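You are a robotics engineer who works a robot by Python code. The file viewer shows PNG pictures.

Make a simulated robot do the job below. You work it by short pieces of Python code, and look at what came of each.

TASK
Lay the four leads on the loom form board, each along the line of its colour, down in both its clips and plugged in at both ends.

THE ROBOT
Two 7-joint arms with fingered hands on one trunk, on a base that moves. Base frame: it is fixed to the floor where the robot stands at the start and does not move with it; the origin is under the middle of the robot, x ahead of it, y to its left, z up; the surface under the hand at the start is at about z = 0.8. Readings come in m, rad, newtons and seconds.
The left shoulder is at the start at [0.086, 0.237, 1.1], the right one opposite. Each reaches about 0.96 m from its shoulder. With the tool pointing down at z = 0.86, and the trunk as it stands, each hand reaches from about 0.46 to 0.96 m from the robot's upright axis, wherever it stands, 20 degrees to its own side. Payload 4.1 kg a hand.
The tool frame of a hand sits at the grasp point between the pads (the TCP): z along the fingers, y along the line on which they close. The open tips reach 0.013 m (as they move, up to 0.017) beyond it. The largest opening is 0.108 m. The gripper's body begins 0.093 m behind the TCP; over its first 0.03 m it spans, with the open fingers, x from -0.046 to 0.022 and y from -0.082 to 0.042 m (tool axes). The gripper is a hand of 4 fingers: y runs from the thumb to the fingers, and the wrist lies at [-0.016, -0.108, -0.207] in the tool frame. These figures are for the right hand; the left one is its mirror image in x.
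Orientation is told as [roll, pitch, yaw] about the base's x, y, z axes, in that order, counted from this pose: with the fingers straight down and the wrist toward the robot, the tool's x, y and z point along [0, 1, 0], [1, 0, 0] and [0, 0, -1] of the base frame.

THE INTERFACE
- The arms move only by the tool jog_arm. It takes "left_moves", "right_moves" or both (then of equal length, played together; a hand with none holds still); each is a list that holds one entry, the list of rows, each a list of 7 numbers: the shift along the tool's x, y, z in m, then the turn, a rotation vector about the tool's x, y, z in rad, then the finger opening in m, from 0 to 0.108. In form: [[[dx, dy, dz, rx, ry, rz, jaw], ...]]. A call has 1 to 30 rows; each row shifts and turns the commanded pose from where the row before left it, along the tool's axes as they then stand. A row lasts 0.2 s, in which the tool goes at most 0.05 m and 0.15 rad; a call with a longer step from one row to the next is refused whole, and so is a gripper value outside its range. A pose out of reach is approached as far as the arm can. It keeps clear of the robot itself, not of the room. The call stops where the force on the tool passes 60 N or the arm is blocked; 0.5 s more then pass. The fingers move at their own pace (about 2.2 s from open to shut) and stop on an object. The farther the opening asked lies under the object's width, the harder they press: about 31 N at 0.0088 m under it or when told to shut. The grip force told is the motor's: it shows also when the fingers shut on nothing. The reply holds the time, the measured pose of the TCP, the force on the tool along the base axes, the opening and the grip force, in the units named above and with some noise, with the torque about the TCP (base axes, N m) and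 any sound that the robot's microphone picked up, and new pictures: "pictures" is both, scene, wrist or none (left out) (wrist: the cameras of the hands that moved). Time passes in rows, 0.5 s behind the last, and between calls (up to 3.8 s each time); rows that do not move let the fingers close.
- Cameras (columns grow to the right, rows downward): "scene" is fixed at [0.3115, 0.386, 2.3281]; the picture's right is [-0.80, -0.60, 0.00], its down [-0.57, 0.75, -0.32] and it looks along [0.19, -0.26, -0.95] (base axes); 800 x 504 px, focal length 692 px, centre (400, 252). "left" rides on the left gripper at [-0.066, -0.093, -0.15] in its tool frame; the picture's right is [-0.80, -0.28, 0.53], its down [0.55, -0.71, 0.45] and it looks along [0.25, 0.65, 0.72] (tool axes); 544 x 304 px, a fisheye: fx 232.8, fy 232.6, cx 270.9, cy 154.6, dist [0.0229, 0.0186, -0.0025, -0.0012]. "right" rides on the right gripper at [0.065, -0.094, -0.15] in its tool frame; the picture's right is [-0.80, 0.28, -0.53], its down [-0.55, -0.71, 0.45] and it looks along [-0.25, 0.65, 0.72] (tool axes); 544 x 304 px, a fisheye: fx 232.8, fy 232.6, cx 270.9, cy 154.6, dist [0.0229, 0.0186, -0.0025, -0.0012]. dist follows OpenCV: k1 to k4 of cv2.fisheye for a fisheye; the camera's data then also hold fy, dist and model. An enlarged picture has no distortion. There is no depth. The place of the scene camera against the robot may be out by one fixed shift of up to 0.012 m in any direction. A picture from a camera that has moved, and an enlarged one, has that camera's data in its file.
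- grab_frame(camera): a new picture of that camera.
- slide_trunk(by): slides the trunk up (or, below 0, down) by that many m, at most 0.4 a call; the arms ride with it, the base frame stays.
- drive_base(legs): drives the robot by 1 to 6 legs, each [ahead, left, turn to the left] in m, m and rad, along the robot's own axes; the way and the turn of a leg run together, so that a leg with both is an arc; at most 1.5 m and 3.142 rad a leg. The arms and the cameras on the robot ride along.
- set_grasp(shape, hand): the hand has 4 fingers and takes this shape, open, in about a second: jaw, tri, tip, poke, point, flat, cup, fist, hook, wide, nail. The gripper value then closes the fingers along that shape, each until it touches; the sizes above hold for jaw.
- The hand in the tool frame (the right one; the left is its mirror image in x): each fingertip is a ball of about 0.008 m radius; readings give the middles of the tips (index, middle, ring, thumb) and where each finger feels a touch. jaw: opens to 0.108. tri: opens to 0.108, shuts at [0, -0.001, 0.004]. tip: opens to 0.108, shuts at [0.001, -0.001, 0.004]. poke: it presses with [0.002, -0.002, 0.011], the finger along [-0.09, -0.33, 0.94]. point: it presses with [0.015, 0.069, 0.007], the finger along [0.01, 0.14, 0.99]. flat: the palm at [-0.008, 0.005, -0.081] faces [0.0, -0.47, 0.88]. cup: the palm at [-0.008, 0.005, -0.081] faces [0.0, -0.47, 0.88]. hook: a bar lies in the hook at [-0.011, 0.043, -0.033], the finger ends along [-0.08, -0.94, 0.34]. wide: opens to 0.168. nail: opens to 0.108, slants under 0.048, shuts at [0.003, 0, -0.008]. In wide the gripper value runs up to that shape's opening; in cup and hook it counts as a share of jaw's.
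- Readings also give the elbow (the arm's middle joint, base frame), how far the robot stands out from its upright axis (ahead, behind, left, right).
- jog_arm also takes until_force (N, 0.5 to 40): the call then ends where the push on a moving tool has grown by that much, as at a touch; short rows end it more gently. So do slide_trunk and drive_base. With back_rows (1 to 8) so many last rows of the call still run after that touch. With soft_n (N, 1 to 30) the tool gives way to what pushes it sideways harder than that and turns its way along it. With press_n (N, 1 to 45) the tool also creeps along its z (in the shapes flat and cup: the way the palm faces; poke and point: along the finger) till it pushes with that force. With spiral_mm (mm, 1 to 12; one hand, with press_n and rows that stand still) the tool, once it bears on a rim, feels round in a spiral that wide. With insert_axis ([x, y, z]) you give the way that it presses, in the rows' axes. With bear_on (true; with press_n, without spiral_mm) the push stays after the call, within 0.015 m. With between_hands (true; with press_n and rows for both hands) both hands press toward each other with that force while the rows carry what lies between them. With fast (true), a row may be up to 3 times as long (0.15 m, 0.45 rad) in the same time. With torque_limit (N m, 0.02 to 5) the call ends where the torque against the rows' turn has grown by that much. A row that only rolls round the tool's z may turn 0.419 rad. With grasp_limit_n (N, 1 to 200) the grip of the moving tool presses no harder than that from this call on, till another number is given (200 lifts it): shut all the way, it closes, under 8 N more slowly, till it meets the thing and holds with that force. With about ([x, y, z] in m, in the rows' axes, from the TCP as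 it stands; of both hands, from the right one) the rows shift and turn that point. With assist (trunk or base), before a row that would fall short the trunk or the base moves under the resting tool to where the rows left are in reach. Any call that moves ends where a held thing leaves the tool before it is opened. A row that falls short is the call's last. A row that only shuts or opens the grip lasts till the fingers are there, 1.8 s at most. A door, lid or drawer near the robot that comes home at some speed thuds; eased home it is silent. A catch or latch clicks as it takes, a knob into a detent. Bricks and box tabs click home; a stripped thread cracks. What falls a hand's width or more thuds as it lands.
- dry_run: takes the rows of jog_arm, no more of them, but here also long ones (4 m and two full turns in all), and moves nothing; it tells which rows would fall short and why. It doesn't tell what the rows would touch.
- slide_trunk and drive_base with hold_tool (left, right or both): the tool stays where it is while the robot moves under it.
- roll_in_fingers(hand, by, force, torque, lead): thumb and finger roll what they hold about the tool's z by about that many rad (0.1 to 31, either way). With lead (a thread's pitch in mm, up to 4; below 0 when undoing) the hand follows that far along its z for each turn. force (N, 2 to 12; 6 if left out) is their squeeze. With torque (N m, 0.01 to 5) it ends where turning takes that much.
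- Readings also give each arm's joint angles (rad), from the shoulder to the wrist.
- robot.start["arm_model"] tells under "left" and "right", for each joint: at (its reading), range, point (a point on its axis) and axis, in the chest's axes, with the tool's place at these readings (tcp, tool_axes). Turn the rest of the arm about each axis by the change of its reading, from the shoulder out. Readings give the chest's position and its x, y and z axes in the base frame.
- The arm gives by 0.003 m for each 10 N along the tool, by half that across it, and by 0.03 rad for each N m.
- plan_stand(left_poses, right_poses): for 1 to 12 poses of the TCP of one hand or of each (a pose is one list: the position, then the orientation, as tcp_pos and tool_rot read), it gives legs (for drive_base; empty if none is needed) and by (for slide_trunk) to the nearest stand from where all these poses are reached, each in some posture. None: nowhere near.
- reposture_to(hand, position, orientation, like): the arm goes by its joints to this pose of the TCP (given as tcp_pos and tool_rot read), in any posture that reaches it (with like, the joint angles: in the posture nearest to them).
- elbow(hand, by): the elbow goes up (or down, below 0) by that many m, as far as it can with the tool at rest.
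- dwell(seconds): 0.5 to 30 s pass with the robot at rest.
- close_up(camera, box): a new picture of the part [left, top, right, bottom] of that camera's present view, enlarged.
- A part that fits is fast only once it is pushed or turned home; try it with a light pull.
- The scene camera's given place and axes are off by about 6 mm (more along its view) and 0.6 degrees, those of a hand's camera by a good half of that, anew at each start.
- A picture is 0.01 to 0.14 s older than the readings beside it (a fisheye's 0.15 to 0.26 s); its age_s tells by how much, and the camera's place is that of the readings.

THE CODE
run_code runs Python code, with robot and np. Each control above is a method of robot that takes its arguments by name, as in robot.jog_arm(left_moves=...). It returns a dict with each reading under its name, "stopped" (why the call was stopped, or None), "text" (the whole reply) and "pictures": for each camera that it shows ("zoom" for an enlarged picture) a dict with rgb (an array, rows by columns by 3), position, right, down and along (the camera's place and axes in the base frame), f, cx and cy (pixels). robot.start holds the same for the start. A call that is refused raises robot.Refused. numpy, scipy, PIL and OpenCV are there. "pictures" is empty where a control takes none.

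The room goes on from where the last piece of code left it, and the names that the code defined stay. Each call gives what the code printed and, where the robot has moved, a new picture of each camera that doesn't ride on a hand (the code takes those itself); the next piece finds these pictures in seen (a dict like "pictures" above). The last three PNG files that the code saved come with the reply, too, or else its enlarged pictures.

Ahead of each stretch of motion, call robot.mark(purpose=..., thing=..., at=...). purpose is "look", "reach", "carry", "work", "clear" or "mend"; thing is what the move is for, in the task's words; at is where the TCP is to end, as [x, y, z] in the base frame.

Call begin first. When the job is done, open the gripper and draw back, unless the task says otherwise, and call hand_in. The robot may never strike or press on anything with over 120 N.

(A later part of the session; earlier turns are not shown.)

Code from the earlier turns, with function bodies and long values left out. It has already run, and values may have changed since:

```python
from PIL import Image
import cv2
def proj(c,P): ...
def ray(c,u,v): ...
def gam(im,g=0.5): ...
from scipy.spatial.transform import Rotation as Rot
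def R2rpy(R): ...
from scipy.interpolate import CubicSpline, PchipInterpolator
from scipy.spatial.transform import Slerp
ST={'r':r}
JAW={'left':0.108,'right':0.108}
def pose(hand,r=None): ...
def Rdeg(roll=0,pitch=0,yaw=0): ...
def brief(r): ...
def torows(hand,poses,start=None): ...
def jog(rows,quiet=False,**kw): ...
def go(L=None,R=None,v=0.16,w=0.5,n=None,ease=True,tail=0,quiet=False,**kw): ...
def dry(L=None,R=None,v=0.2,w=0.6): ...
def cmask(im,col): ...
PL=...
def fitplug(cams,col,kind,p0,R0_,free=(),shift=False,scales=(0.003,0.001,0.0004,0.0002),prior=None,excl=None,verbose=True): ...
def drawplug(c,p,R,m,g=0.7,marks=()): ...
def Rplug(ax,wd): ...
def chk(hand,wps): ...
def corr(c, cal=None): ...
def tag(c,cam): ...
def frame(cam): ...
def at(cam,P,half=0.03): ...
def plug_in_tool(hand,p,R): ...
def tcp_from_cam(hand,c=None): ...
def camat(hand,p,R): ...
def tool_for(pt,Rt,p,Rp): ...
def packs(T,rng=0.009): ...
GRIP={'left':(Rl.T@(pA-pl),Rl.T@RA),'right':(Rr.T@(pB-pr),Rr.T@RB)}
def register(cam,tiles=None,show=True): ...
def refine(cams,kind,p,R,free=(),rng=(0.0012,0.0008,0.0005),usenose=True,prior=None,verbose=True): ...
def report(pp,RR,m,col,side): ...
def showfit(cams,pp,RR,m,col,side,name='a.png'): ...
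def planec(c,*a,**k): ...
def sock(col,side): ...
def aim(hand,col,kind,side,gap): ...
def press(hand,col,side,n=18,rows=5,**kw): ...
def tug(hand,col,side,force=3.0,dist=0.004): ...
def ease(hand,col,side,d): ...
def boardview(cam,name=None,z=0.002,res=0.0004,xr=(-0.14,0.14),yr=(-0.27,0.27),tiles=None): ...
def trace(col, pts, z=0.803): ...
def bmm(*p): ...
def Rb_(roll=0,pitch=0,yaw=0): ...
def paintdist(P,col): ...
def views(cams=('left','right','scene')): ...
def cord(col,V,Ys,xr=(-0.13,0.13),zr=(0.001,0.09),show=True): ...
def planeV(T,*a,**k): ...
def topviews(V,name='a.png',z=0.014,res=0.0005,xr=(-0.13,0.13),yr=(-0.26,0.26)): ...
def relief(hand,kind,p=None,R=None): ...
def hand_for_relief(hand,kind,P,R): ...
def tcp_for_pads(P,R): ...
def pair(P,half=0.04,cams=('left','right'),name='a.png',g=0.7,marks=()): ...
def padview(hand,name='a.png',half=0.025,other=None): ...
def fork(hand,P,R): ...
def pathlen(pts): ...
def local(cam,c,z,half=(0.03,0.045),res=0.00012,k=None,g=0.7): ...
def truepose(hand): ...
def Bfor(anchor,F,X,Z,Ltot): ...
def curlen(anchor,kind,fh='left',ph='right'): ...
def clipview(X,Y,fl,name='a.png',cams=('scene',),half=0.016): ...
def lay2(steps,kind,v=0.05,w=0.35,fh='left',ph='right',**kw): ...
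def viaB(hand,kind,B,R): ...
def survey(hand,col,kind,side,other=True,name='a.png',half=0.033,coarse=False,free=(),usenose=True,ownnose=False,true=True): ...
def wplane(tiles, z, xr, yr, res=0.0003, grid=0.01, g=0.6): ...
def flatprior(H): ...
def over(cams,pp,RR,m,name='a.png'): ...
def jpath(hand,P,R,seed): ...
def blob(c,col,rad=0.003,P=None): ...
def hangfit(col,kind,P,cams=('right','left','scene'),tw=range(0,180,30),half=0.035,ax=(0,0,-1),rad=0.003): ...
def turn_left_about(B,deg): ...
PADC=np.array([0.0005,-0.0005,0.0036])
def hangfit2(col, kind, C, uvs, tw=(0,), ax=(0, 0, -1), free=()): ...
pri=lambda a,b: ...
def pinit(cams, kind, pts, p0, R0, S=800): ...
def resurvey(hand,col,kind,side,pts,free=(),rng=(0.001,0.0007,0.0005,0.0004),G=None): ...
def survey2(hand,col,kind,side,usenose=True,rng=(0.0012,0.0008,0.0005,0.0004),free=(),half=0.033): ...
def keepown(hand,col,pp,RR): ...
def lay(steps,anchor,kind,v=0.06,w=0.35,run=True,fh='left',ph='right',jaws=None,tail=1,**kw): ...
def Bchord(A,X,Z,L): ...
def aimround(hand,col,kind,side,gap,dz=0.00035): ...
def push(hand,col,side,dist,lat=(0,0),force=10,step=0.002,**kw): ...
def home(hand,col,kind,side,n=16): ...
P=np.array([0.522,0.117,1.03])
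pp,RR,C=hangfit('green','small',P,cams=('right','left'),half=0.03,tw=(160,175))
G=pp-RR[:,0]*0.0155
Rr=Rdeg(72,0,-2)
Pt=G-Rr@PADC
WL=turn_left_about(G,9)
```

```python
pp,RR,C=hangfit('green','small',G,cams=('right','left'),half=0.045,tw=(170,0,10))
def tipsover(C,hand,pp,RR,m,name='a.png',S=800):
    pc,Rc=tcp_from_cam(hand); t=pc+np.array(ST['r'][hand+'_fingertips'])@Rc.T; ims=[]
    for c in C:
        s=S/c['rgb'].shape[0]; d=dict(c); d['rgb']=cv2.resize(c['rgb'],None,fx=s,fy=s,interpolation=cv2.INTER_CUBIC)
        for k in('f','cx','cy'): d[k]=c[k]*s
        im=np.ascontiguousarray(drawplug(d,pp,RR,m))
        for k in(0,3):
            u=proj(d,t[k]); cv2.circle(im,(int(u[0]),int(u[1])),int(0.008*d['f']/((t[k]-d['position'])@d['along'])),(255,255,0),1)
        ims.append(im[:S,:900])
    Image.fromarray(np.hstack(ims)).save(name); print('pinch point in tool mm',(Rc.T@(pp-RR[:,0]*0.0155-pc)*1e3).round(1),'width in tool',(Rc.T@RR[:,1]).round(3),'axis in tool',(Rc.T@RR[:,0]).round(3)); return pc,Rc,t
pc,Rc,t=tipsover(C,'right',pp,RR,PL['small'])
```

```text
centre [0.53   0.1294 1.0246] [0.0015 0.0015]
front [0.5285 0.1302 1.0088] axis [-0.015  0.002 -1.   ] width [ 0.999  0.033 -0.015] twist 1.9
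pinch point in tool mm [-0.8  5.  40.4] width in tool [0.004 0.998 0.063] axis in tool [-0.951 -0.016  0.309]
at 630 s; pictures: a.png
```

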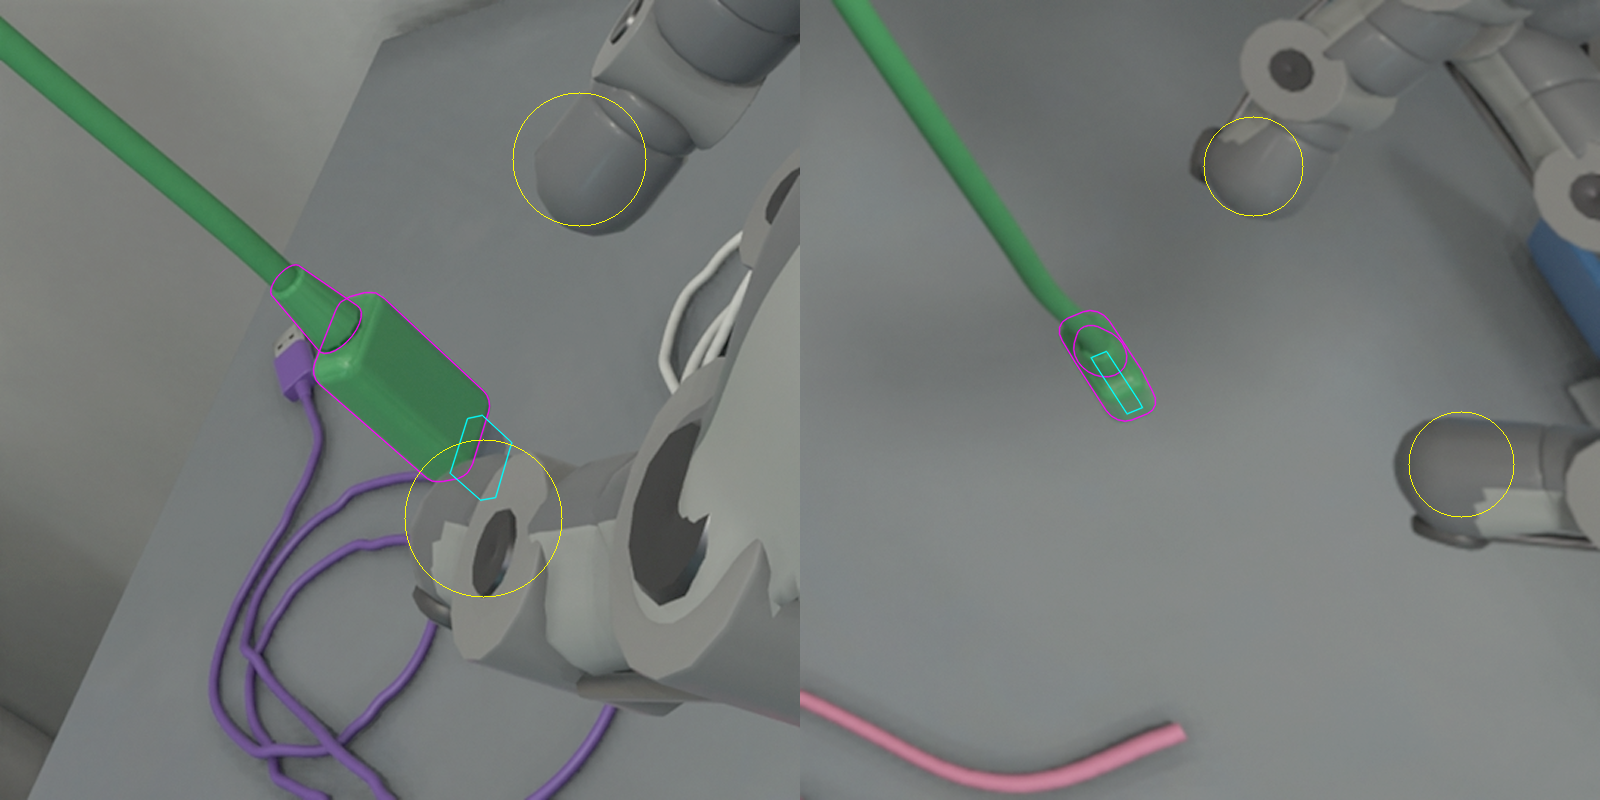

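```python
G=pp-RR[:,0]*0.0155; Rr=Rdeg(72,0,0.5); p,R=pose('right'); Pt=G-Rr@PADC+(p-pc)*0.5
r=go(R=[(Pt,Rr,0.026)],v=0.04,w=0.2,tail=2)
pp,RR,C=hangfit('green','small',G,cams=('right','left'),half=0.032,tw=(0,))
pc,Rc,t=tipsover(C,'right',pp,RR,PL['small'])
```

```text
t=631.9 stopped=None
 l p=[0.5325 0.2036 1.4684] rpy=[-0.1  0.   4.2] F=[0.0, 0.2, -0.9] w=0.0131 g=6.4 q=[ 2.58  1.25 -2.04  1.72  1.9  -1.25  0.92]
 r p=[0.5292 0.1265 1.0242] rpy=[72.1 -0.2  0.3] F=[0.1, -0.3, -0.1] w=0.0260 g=0.0 q=[ 0.7   0.28 -0.7   1.54 -2.44  0.52 -1.78]
  * left_touch: [[-0.0033, 0.0085, -0.0082], -, -, [-0.0024, -0.0071, -0.0088]]
  * right joints allow a turn about the tool's z of: [3.316, -2.793]
  * stops so far: 1
centre [0.5302 0.1298 1.0272] [0.0011 0.0011]
front [0.5292 0.1304 1.0113] axis [-0.009  0.007 -1.   ] width [ 0.999  0.048 -0.009] twist 2.7
pinch point in tool mm [ 1.1 -1.3  2. ] width in tool [-0.     0.999  0.044] axis in tool [-0.95  -0.014  0.312]
at 632 s; pictures: scene, a.png
```

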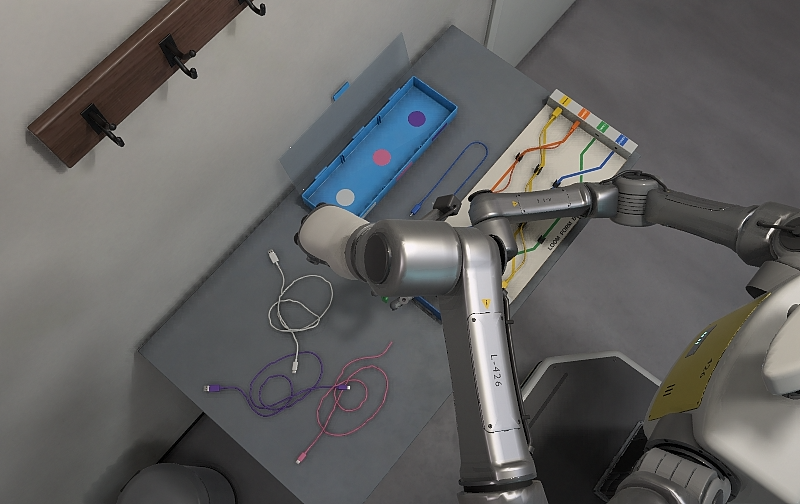

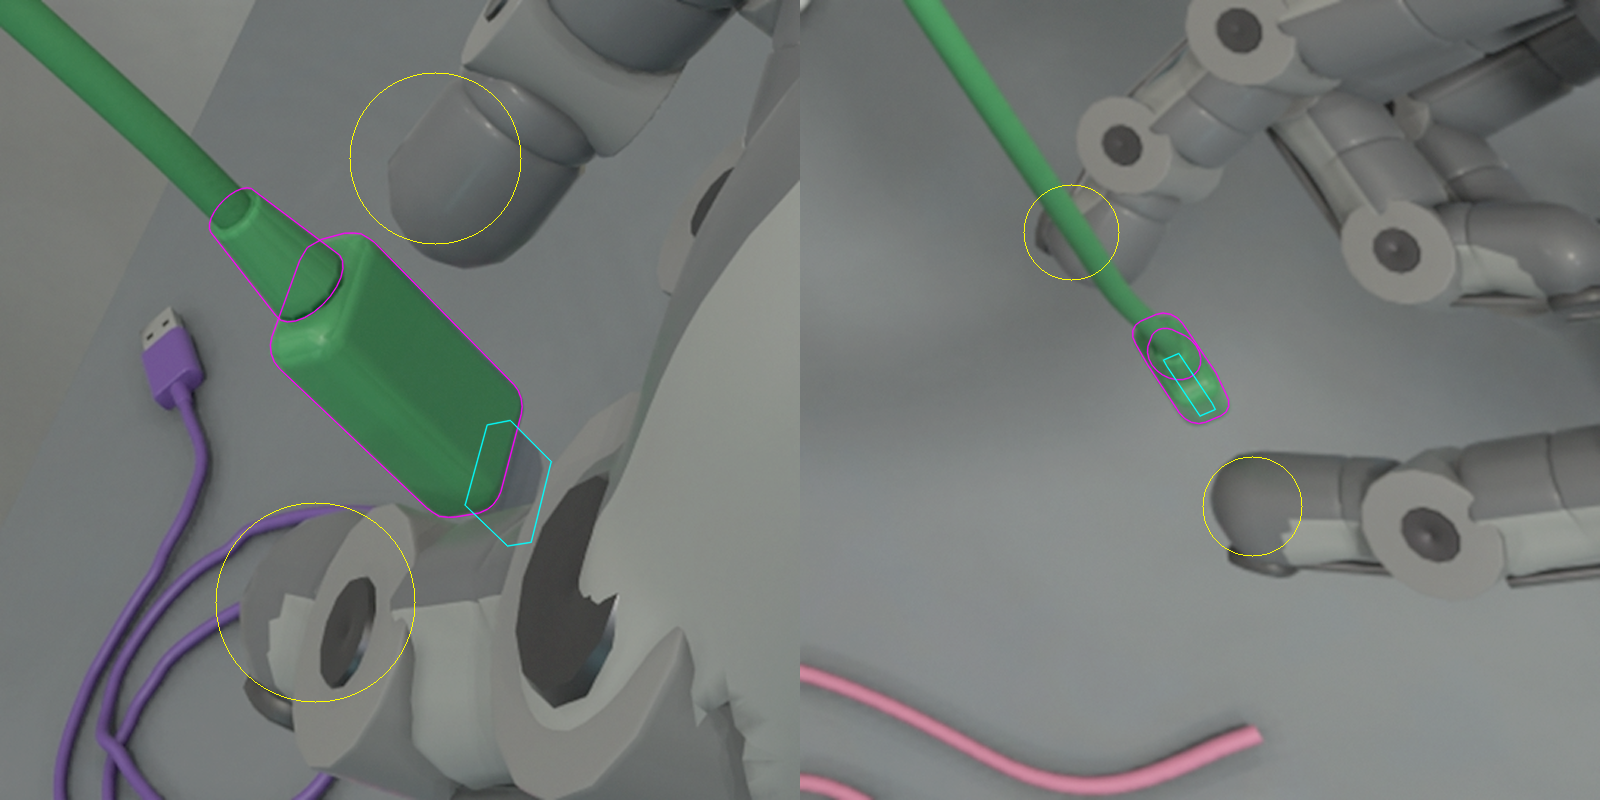

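```python
r=jog({'right':[[0,0,0,0,0,0,0.0]]*2},grasp_limit_n=10)
print(r['right_fingertips'])
C=[corr(at(c,G,0.032)) for c in('right','left')]
s=C[0]['rgb'].shape[0]/800
pp,RR,C=hangfit('green','small',G,cams=('right','left'),half=0.032,tw=(0,))
pc,Rc,t=tipsover(C,'right',pp,RR,PL['small'])
```

```text
t=634.0 stopped=None
 l p=[0.5325 0.2036 1.4684] rpy=[-0.1  0.   4.2] F=[0.2, -0.2, -0.3] w=0.0132 g=5.8 q=[ 2.58  1.25 -2.04  1.72  1.9  -1.25  0.92]
 r p=[0.5292 0.1264 1.0242] rpy=[72.1 -0.2  0.3] F=[-0.2, 0.0, 0.2] w=0.0080 g=10.0 q=[ 0.7   0.28 -0.7   1.54 -2.44  0.52 -1.78]
  * left_touch: [[-0.0027, 0.0083, -0.0082], -, -, [-0.002, -0.0076, -0.0088]]
  * right_touch: [[0.0018, 0.006, 0.0031], -, -, [0.0005, -0.0066, 0.0023]]
  * right joints allow a turn about the tool's z of: [3.316, -2.793]
  * stops so far: 1
[[0.0012, 0.011, 0.0044], [-0.0088, -0.0029, -0.0588], [-0.0271, -0.0073, -0.067], [0.0004, -0.0126, 0.0031]]
centre [0.5298 0.1294 1.0333] [0.0007 0.0007]
front [0.5283 0.1296 1.0119] axis [-0.014 -0.005 -1.   ] width [ 0.998  0.059 -0.015] twist 3.4
pinch point in tool mm [ 1.5 -2.2  1.3] width in tool [-0.003  0.998  0.056] axis in tool [-0.953 -0.019  0.301]
at 634 s; pictures: scene, a.png
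```

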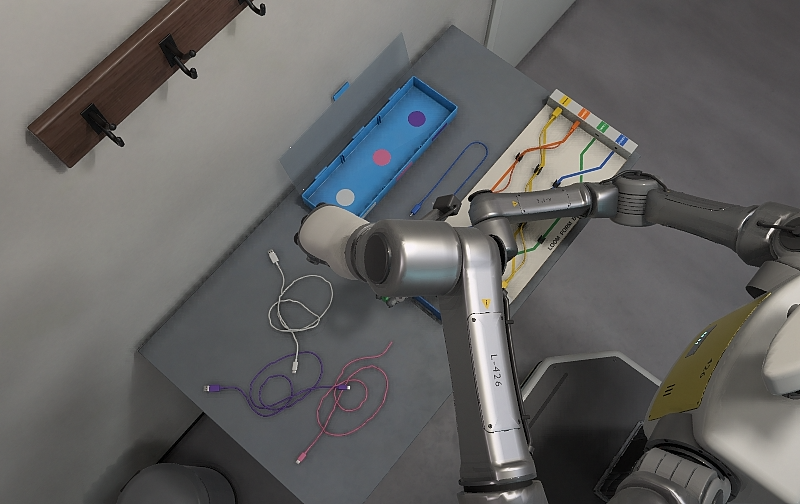

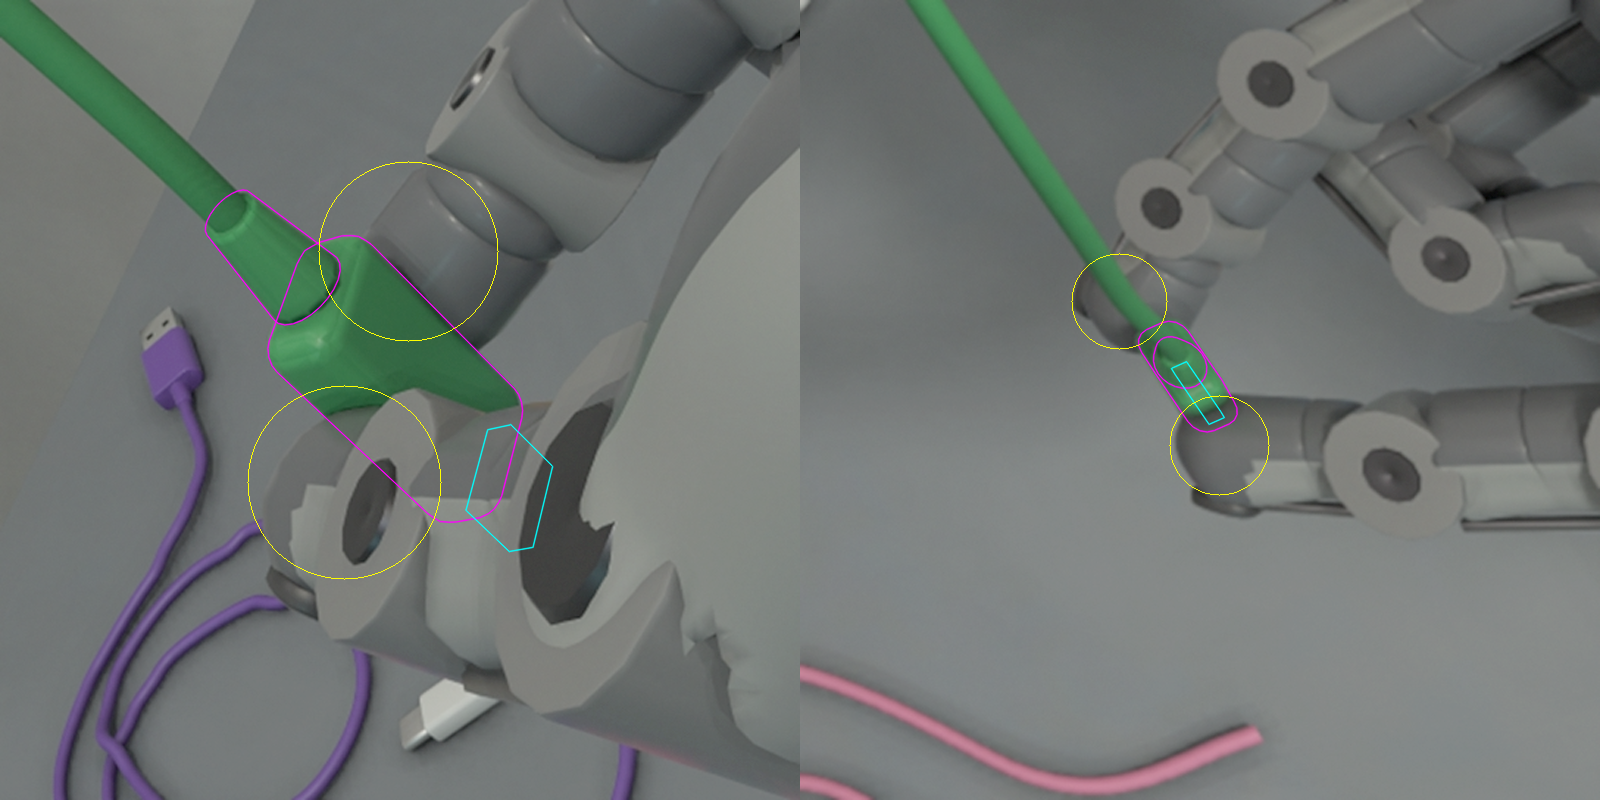

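```python
GRIP['right']=(Rc.T@(pp-pc),Rc.T@RR); print(GRIP['right'])
p,R=pose('left'); c0=at('left',p+R@[0,-0.02,-0.01],0.05); c=corr(c0); pl,Rl=tcp_from_cam('left',c0)
im=cv2.resize(gam(c['rgb'],0.7),(900,900),interpolation=cv2.INTER_CUBIC); print(c['rgb'].shape)
# plug in the left hand
p0=pl+Rl@[0.014,0,-0.0085]; R0=Rl@Rplug([1,0,0],[0,1,0])
pw,Rw,m,_=fitplug([c],'green','wide',p0,R0,scales=(0.002,0.001,0.0004))
pw,Rw,m=refine([c],'wide',pw,Rw,usenose=False)
print('front in tool',(Rl.T@(pw-pl)*1e3).round(1),(Rl.T@Rw).round(3))
tipsover([c],'left',pw,Rw,m,S=900)
z=at('scene',p,0.07); Image.fromarray(gam(z['rgb'],0.7)).save('b.png')
```

```text
(array([-0.01331157, -0.00250047,  0.00592808]), array([[-0.95334228, -0.00251737, -0.30188105],
       [-0.01929383,  0.99842904,  0.05260419],
       [ 0.30127438,  0.05597424, -0.95189318]]))
(544, 544, 3)
plug front [0.5188 0.2088 1.5001] axis [-0.064  0.937  0.344] width dir [ 0.881  0.214 -0.421] {} shift [0. 0. 0.] [(109, 0.16)]
[[(56, 0.03), (37, 0.02), 0]] 
front in tool [12.6  3.2 -8. ] [[ 0.938 -0.066  0.339]
 [ 0.025  0.992  0.122]
 [-0.345 -0.106  0.933]]
pinch point in tool mm [-2.   2.8 -2.7] width in tool [-0.066  0.992 -0.106] axis in tool [ 0.938  0.025 -0.345]
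at 634 s; pictures: a.png, b.png
```

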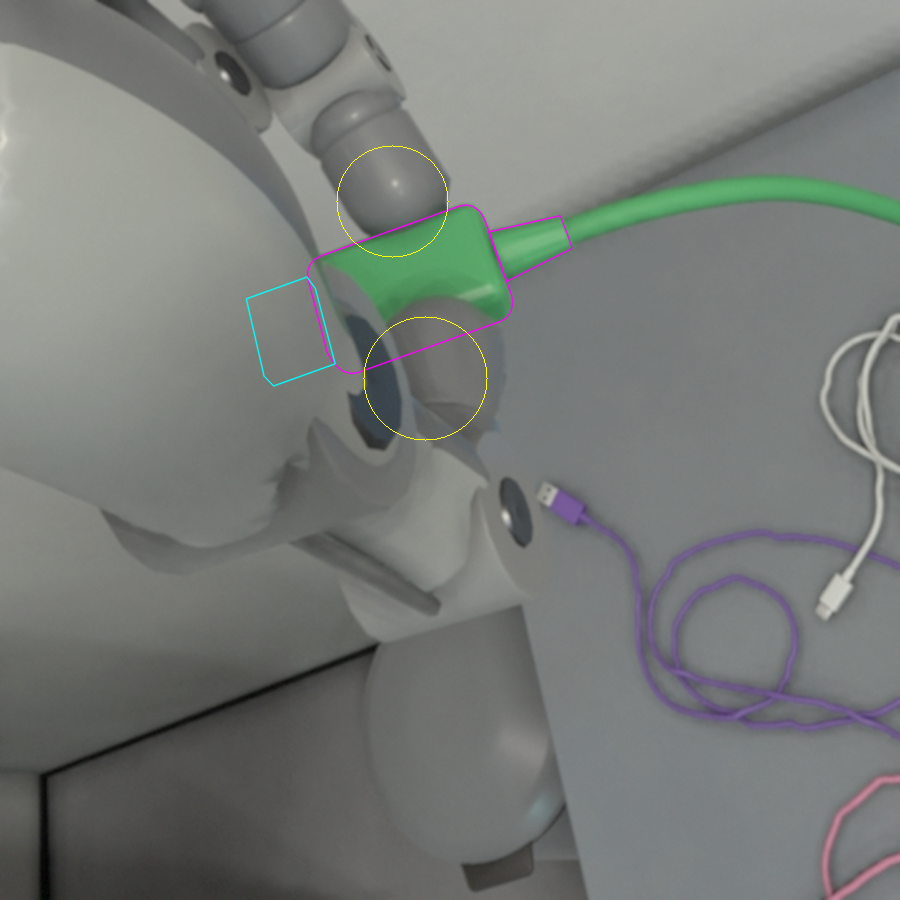

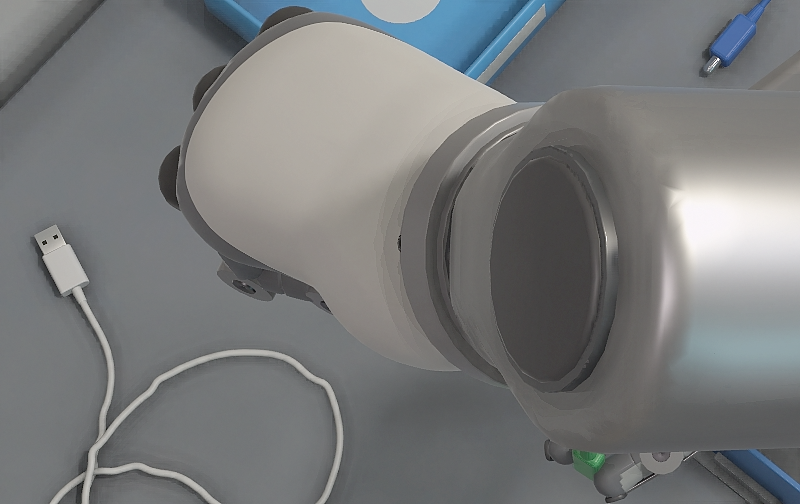

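```python
s=c['rgb'].shape[0]/900
def toolhit(u,v,x):
    d=Rl.T@ray(c,u*s,v*s); o=Rl.T@(c['position']-pl); return (o+d*((x-o[0])/d[0]))*1e3
for nm,(u,v) in {'thumb IP disc':(514,513),'thumb MP disc':(378,380),'index DIP':(377,52),'index PIP':(232,72),'knuckle back corner':(527,600)}.items():
    print(nm,[toolhit(u,v,x).round(1) for x in(-0.010,-0.012,-0.014,-0.016)])
print(ST['r']['left_fingertips'])
```

```text
thumb IP disc [array([-10. , -38.2, -18.4]), array([-12. , -40.1, -23. ]), array([-14. , -42. , -27.7]), array([-16. , -43.9, -32.3])]
thumb MP disc [array([-10. , -28.3, -40.3]), array([-12. , -30.6, -44.2]), array([-14. , -32.8, -48.1]), array([-16. , -35.1, -52. ])]
index DIP [array([-10. ,  36.1, -11.1]), array([-12. ,  31.6, -16. ]), array([-14. ,  27. , -20.9]), array([-16. ,  22.5, -25.8])]
index PIP [array([-10. ,   7. , -53.4]), array([-12. ,   3.5, -56.8]), array([-14. ,   0. , -60.3]), array([-16. ,  -3.5, -63.7])]
knuckle back corner [array([-10. , -48.4, -22.4]), array([-12. , -49.9, -26.9]), array([-14. , -51.5, -31.4]), array([-16. , -53.1, -35.9])]
[[-0.0035, 0.0135, -0.0082], [0.0089, -0.0033, -0.0639], [0.0275, -0.0056, -0.0706], [-0.0001, -0.0131, -0.0084]]
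at 634 s; pictures: none, as the robot has not moved
```

```python
WL=[((0.54,0.25,1.33),Rdeg(-15,0,3),0.0),((0.545,0.24,1.15),Rdeg(-40,0,2),0.0),((0.545,0.14,1.01),Rdeg(-65,0,0),0.0),((0.545,0.06,0.985),Rdeg(-72,0,0),0.0)]
WR=[((0.535,0.03,1.09),Rdeg(55,0,1),0.0),((0.545,-0.05,1.22),Rdeg(35,0,2),0.0),((0.55,-0.06,1.35),Rdeg(18,0,2),0.0),((0.55,-0.035,1.40),Rdeg(12,0,2),0.0)]
chk('left',WL); chk('right',WR); dry(L=WL,R=WR)
def both(WL,WR,n=30):
    # synchronised way points: each pair is reached at the same time
    W={'left':WL,'right':WR}; st={h:(*pose(h),JAW[h]) for h in W}; d=[]
    for i in range(len(WL)):
        t=1e-3
        for h in W:
            a=st[h] if i==0 else W[h][i-1]; b=W[h][i]
            t=max(t,np.linalg.norm(np.array(b[0])-a[0])/0.15,np.linalg.norm(Rot.from_matrix(b[1]@a[1].T).as_rotvec())/0.45)
        d.append(t)
    s=np.r_[0,np.cumsum(d)]; n=n or int(np.ceil(s[-1]/0.2))+1; k=np.arange(n)+0.5; sp=np.minimum(1,np.minimum(k,n-k)/2.5); u=np.cumsum(sp)/sp.sum()*s[-1]; u[-1]=s[-1]; P={}
    for h in W:
        fP=PchipInterpolator(s,np.array([st[h][0]]+[x[0] for x in W[h]])); fR=Slerp(s,Rot.from_matrix(np.array([st[h][1]]+[x[1] for x in W[h]])))
        P[h]=[(fP(x),fR(x).as_matrix(),float(np.interp(x,s,[st[h][2]]+[w[2] for w in W[h]]))) for x in u]
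    return P,{h:torows(h,P[h]) for h in P}
P_,rows=both(WL,WR,26); print([round(float(np.linalg.norm(a[0]-b[0])),3) for a,b in zip(P_['left'],P_['right'])])
print(max(np.linalg.norm(q[:3]) for h in rows for q in rows[h]),max(np.linalg.norm(q[3:6]) for h in rows for q in rows[h]))
print(robot.dry_run(left_moves=[rows['left']],right_moves=[rows['right']])['text'])
```

```text
left min elbow z 1.210 max err 0.0002 min margin 0.35 q [ 0.95  1.14 -1.38  1.92  2.04  0.19  0.62]
right min elbow z 1.011 max err 0.0001 min margin 0.29 q [ 1.76  0.61 -0.71  1.28 -1.95  1.72 -2.16]
every row is in reach
left fingertips at the last pose, as now bent (base frame): [[0.559, 0.067, 0.99], [0.542, 0.124, 0.997], [0.54, 0.137, 0.982], [0.532, 0.07, 0.989]]
right fingertips at the last pose, as now bent (base frame): [[0.563, -0.032, 1.396], [0.55, -0.055, 1.458], [0.547, -0.075, 1.462], [0.539, -0.034, 1.398]]
[0.446, 0.431, 0.408, 0.386, 0.366, 0.347, 0.328, 0.31, 0.295, 0.285, 0.28, 0.281, 0.286, 0.294, 0.304, 0.314, 0.326, 0.341, 0.357, 0.373, 0.389, 0.402, 0.411, 0.419, 0.424, 0.426]
0.027271807414398566 0.06278031136110099
every row is in reach
left fingertips at the last pose, as now bent (base frame): [[0.559, 0.068, 0.99], [0.542, 0.125, 0.997], [0.54, 0.137, 0.982], [0.532, 0.07, 0.989]]
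right fingertips at the last pose, as now bent (base frame): [[0.563, -0.031, 1.396], [0.55, -0.055, 1.457], [0.547, -0.075, 1.461], [0.539, -0.034, 1.398]]
at 634 s; pictures: scene
```

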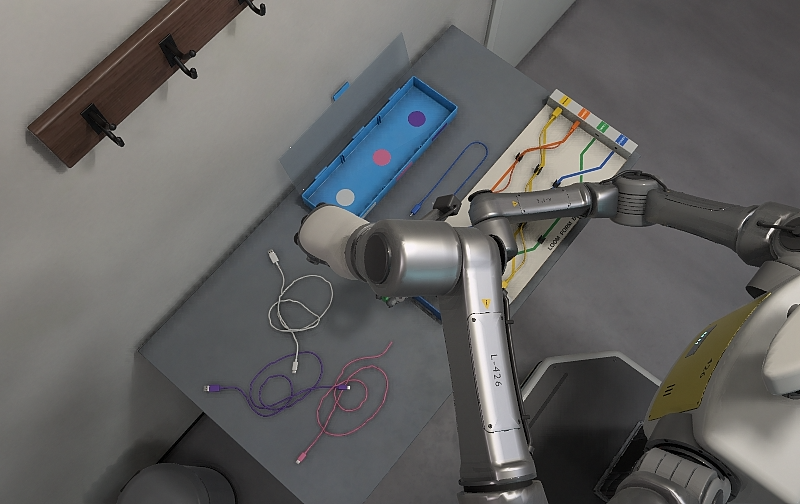

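```python
robot.mark(purpose='mend',thing='green lead, wide plug',at=[0.545,0.06,0.985])
r=jog({'right':[[0,0,0,0,0,0,0.0]]},grasp_limit_n=18,quiet=True); print(r['right_fingertips'],r.get('right_touch'))
P_,rows=both(WL,WR,25)
for h in rows: rows[h].append([0,0,0,0,0,0,0.0])
r=jog(rows)
f=frame('right'); Image.fromarray(cv2.resize(gam(f['rgb'],0.7),None,fx=2.5,fy=2.5,interpolation=cv2.INTER_CUBIC)).save('b.png')
f=frame('left'); Image.fromarray(cv2.resize(gam(f['rgb'],0.7),None,fx=2.5,fy=2.5,interpolation=cv2.INTER_CUBIC)).save('c.png')
```

```text
[[0.0007, 0.0096, 0.0038], [-0.0089, -0.0033, -0.0631], [-0.026, -0.0035, -0.0698], [0.0004, -0.0126, 0.0031]] [[0.0006, 0.0062, 0.0039], None, None, [0.0004, -0.0067, 0.0023]]
t=641.4 stopped=None
 l p=[0.5445 0.0619 0.986 ] rpy=[-71.7   0.    0. ] F=[0.4, 0.6, -0.1] w=0.0123 g=5.6 q=[ 0.97  1.15 -1.4   1.94  2.08  0.2   0.6 ]
 r p=[ 0.5527 -0.0341  1.4013] rpy=[12.   0.1  2.1] F=[0.2, 0.1, -0.5] w=0.0077 g=17.9 q=[ 1.77  0.61 -0.71  1.27 -1.94  1.73 -2.16]
  * left_touch: [[-0.0018, 0.009, -0.0083], -, -, [-0.0009, -0.0066, -0.0095]]
  * right_touch: [[0.0004, 0.0055, 0.0043], -, -, [0.0013, -0.0069, 0.0028]]
  * left joints allow a turn about the tool's z of: [0.0, -3.142]
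  * right joints allow a turn about the tool's z of: [1.396, -0.698]
  * stops so far: 1
at 642 s; pictures: scene, b.png, c.png
```

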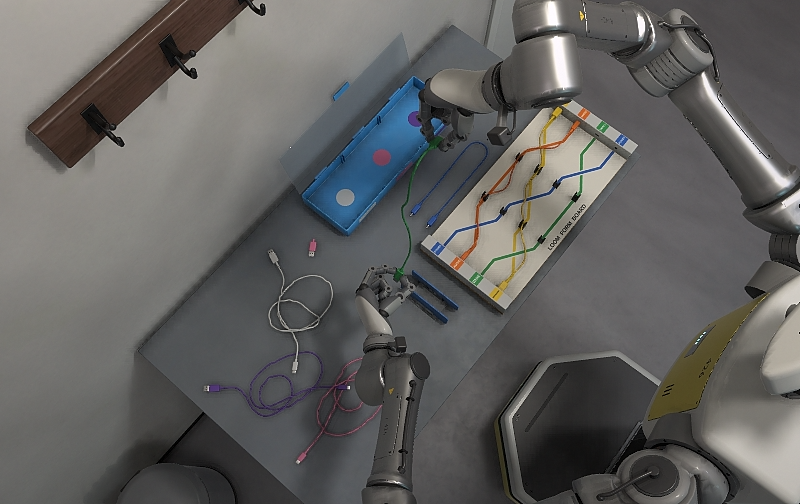

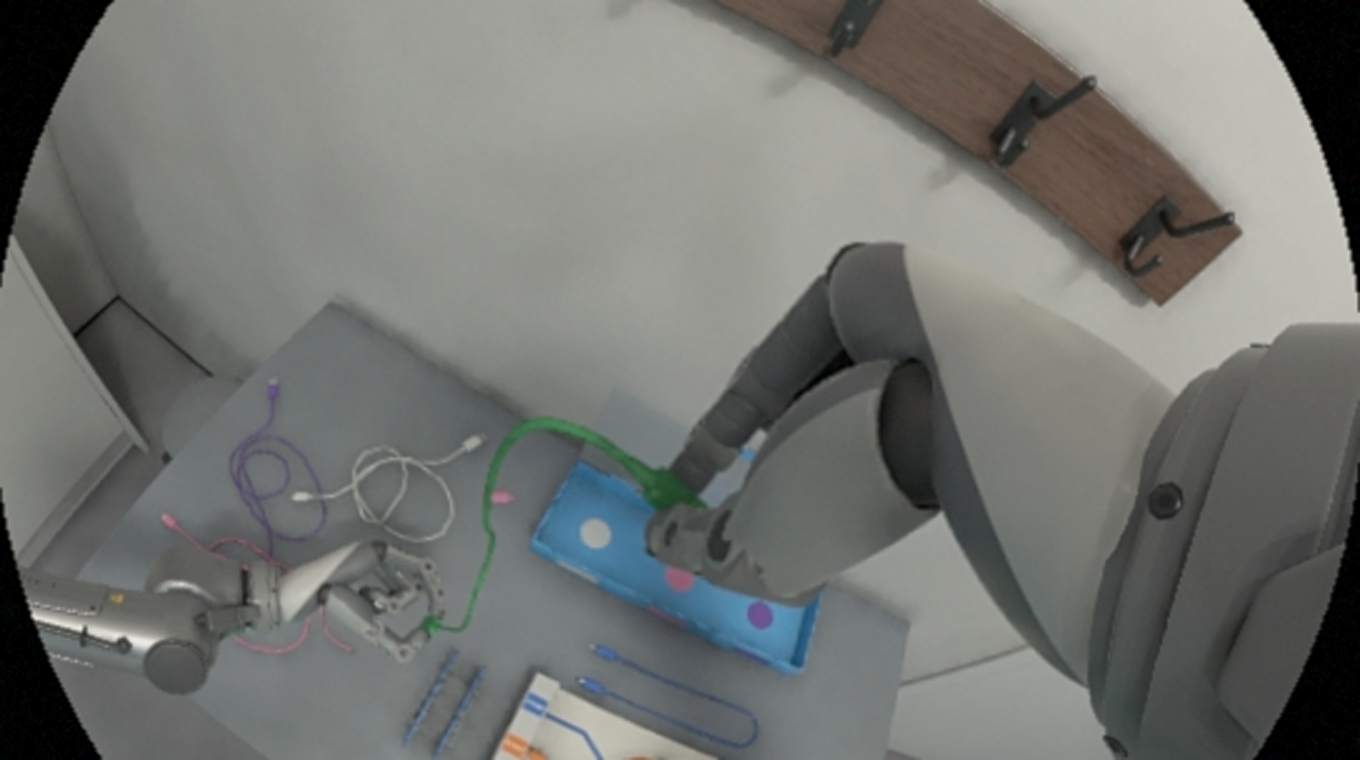

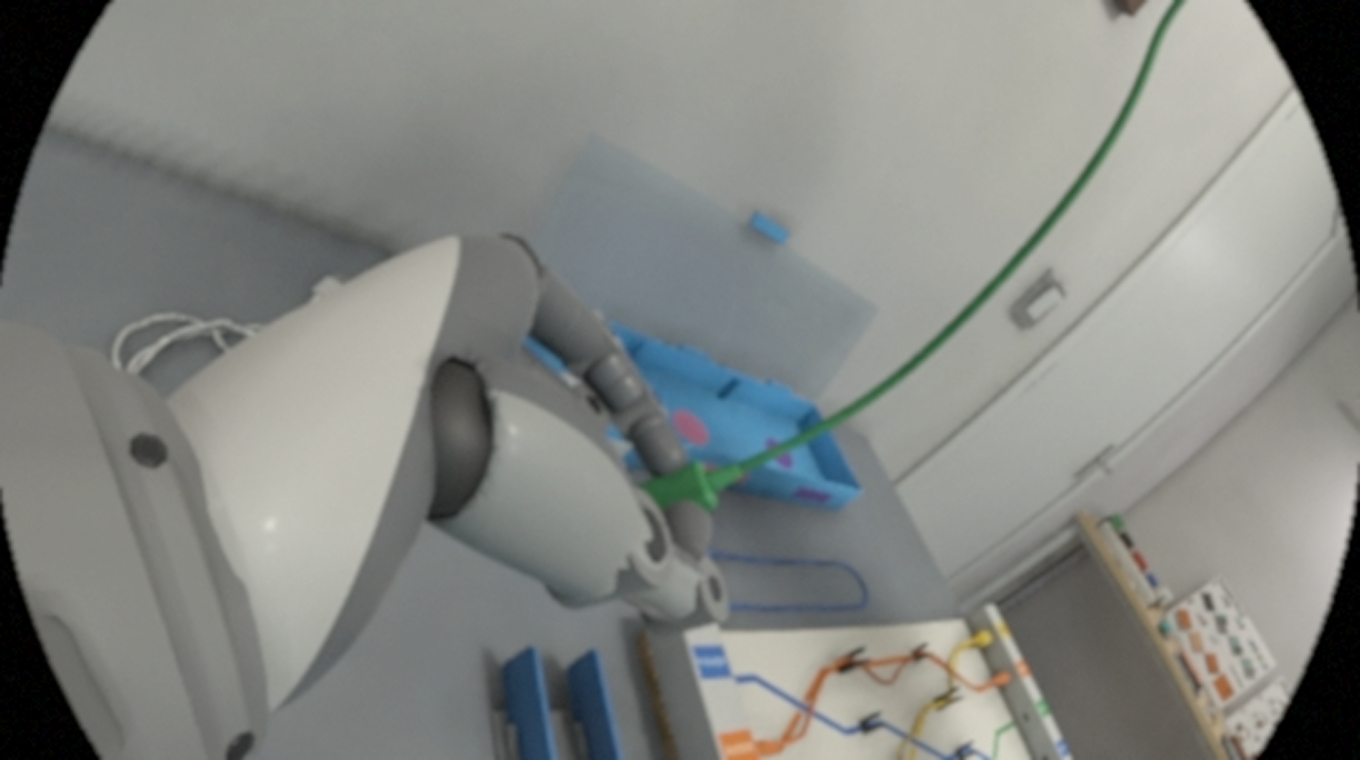

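```python
p,R=pose('left')
r=go(L=[(p+[0,-0.004,-0.014],R,0.0),(p+[0,-0.002,-0.016],R,0.03)],n=5,quiet=True)
r=robot.set_grasp(shape='tip',hand='left'); ST['r']=r; JAW['left']=0.108; brief(r)
```

```text
t=644.2 stopped=None
 l p=[0.5451 0.0587 0.9685] rpy=[-71.7   0.    0. ] F=[-0.1, -0.2, 0.7] w=0.1074 g=0.1 q=[ 0.93  1.13 -1.38  1.91  2.04  0.2   0.6 ]
 r p=[ 0.5529 -0.034   1.4012] rpy=[12.   0.2  2.1] F=[0.5, 0.0, 0.3] w=0.0070 g=18.0 q=[ 1.77  0.61 -0.71  1.27 -1.94  1.73 -2.16]
  * right_touch: [[0.0009, 0.0063, 0.0038], -, -, [0.0016, -0.0069, 0.0038]]
  * stops so far: 1
at 644 s; pictures: scene
```

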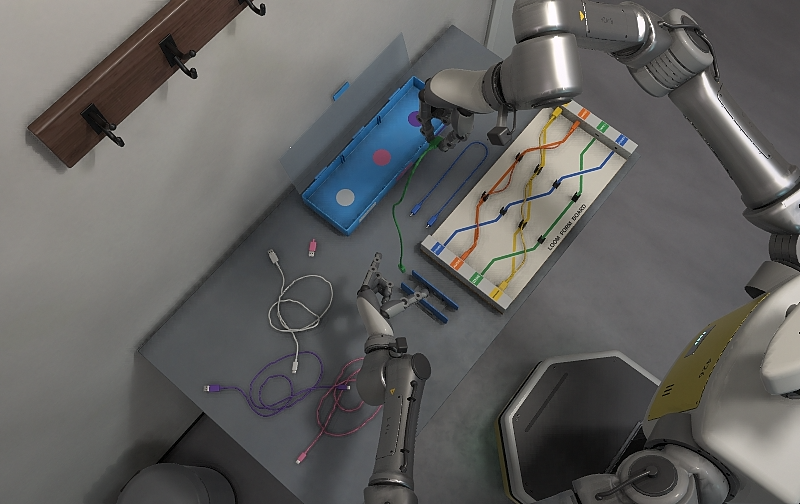

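```python
P=np.array([0.55,0.045,0.96])
pp,RR,C=hangfit('green','wide',P,cams=('left','right','scene'),half=0.05,tw=(160,0,20))
pc,Rc,t=tipsover(C[:2],'left',pp,RR,PL['wide'],name='b.png')
```

```text
centre [0.5507 0.0472 0.9862] [0.0009 0.0012 0.0003]
front [0.5511 0.0466 0.9708] axis [-0.036 -0.066 -0.997] width [-0.976  0.216  0.021] twist 167.5
pinch point in tool mm [-22.1   6.8   5.2] width in tool [ 0.049 -0.976 -0.211] axis in tool [ 0.925 -0.036  0.379]
at 645 s; pictures: b.png
```

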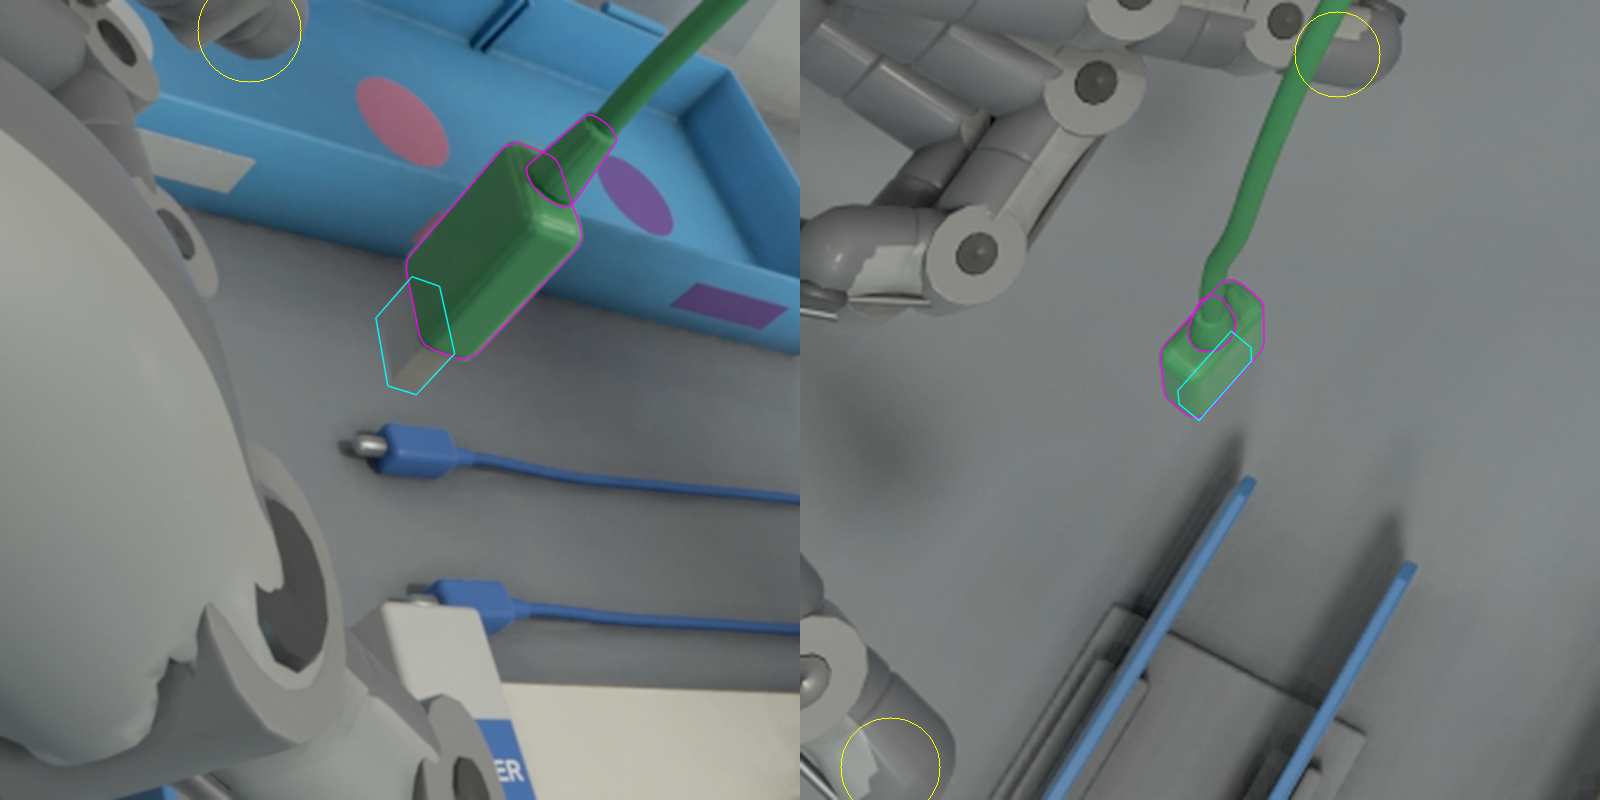

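```python
a=RR[:,0]; y=-RR[:,1]; n=np.cross(a,y); print(n)
l=np.radians(17); Rl_=np.c_[np.cos(l)*a-np.sin(l)*n,y,np.sin(l)*a+np.cos(l)*n]; print(np.linalg.det(Rl_),np.degrees(R2rpy(Rl_)))
G=pp-a*0.0155; p,R=pose('left'); PADL=np.array([-0.0005,-0.0005,0.0033]); Pt=G-Rl_@PADL+(p-pc)*0.5
W=[(Pt+Rl_@[0,0,-0.002],Rl_,0.06),(Pt,Rl_,0.03)]; chk('left',W); dry(L=W)
robot.mark(purpose='reach',thing='green lead, wide plug',at=[float(x) for x in Pt])
r=go(L=[(Pt,Rl_,0.03)],n=8,tail=2)
```

```text
[-0.21418601 -0.97413679  0.07198524]
0.9999999999999999 [-77.1289639    1.22339083 -12.48876582]
left min elbow z 1.064 max err 0.0002 min margin 0.63 q [ 0.54  0.83 -0.6   1.68  2.04 -0.57  0.37]
every row is in reach
left fingertips at the last pose, as now bent (base frame): [[0.612, 0.034, 0.986], [0.56, 0.102, 0.99], [0.559, 0.115, 0.975], [0.493, 0.063, 0.982]]
t=647.7 stopped=None
 l p=[0.5529 0.0493 0.9878] rpy=[-77.3   1.1 -12.4] F=[1.0, 1.2, -0.5] w=0.0311 g=0.0 q=[ 0.54  0.84 -0.6   1.69  2.05 -0.56  0.37]
 r p=[ 0.5529 -0.034   1.4012] rpy=[12.   0.2  2.1] F=[0.5, -0.1, -0.5] w=0.0071 g=18.3 q=[ 1.77  0.61 -0.71  1.27 -1.94  1.73 -2.16]
  * right_touch: [[0.0006, 0.0068, 0.0032], -, -, [0.0009, -0.0067, 0.0026]]
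  * left joints allow a turn about the tool's z of: [1.571, -2.618]
  * stops so far: 1
at 648 s; pictures: scene
```

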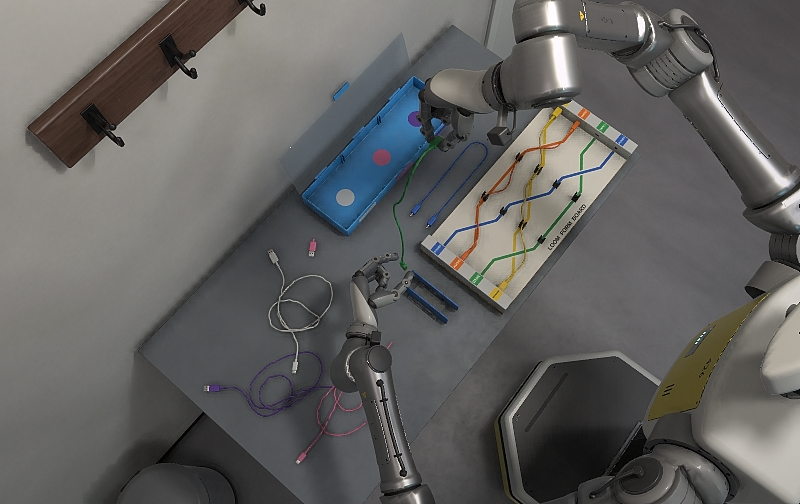

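```python
pp,RR,C=hangfit('green','wide',G,cams=('left','right','scene'),half=0.033,tw=(168,))
pc,Rc,t=tipsover(C[:2],'left',pp,RR,PL['wide'],name='b.png')
```

```text
centre [0.5506 0.0436 0.9856] [0.0001 0.0007 0.0007]
front [0.5499 0.0424 0.9708] axis [-0.039 -0.07  -0.997] width [-0.976  0.219  0.023] twist 167.4
pinch point in tool mm [-2.6 -0.2  6.7] width in tool [-0.003 -1.    -0.003] axis in tool [ 0.955 -0.004  0.298]
at 648 s; pictures: b.png
```

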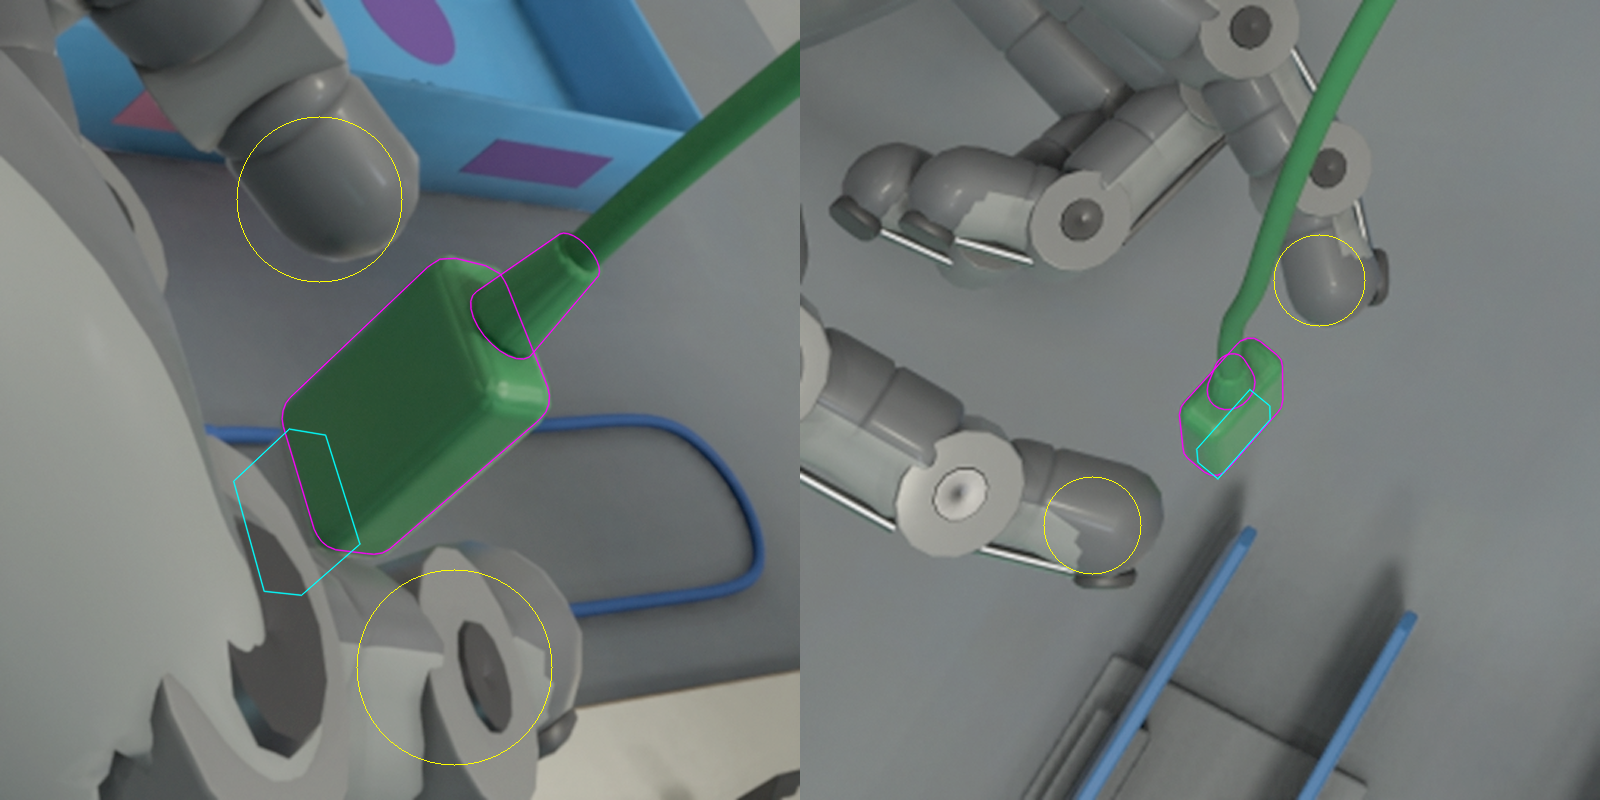

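```python
r=jog({'left':[[-0.0005,0,0.0022,0,0,0,0.027],[0,0,0,0,0,0,0.024],[0,0,0,0,0,0,0.0],[0,0,0,0,0,0,0.0]]},grasp_limit_n=10)
print(r['left_fingertips'])
pp,RR,C=hangfit('green','wide',G,cams=('left','right','scene'),half=0.033,tw=(168,))
pc,Rc,t=tipsover(C[:2],'left',pp,RR,PL['wide'],name='b.png')
```

```text
t=650.3 stopped=None
 l p=[0.553  0.049  0.9881] rpy=[-77.3   1.1 -12.4] F=[0.9, -0.6, 0.3] w=0.0126 g=10.5 q=[ 0.54  0.84 -0.61  1.7   2.04 -0.55  0.38]
 r p=[ 0.5529 -0.034   1.4012] rpy=[12.   0.2  2.1] F=[0.3, -0.7, -0.9] w=0.0075 g=18.1 q=[ 1.77  0.61 -0.71  1.27 -1.94  1.73 -2.16]
  * left_touch: [[-0.0012, 0.0057, 0.0039], -, -, [0.0004, -0.0102, 0.0028]]
  * right_touch: [[0.001, 0.0061, 0.0046], -, -, [-0.0001, -0.0072, 0.0026]]
  * left joints allow a turn about the tool's z of: [1.571, -2.618]
  * stops so far: 1
[[-0.0012, 0.0109, 0.0043], [0.0097, -0.0043, -0.0589], [0.0275, -0.007, -0.0684], [-0.0001, -0.016, 0.0034]]
centre [0.5515 0.044  0.9909] [0.001  0.0018 0.0009]
front [0.555  0.0401 0.9739] axis [ 0.137 -0.21  -0.968] width [-0.959  0.218 -0.183] twist 167.2
pinch point in tool mm [-3.6  1.   3.1] width in tool [ 0.196 -0.98   0.037] axis in tool [0.902 0.195 0.386]
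at 651 s; pictures: scene, b.png
```

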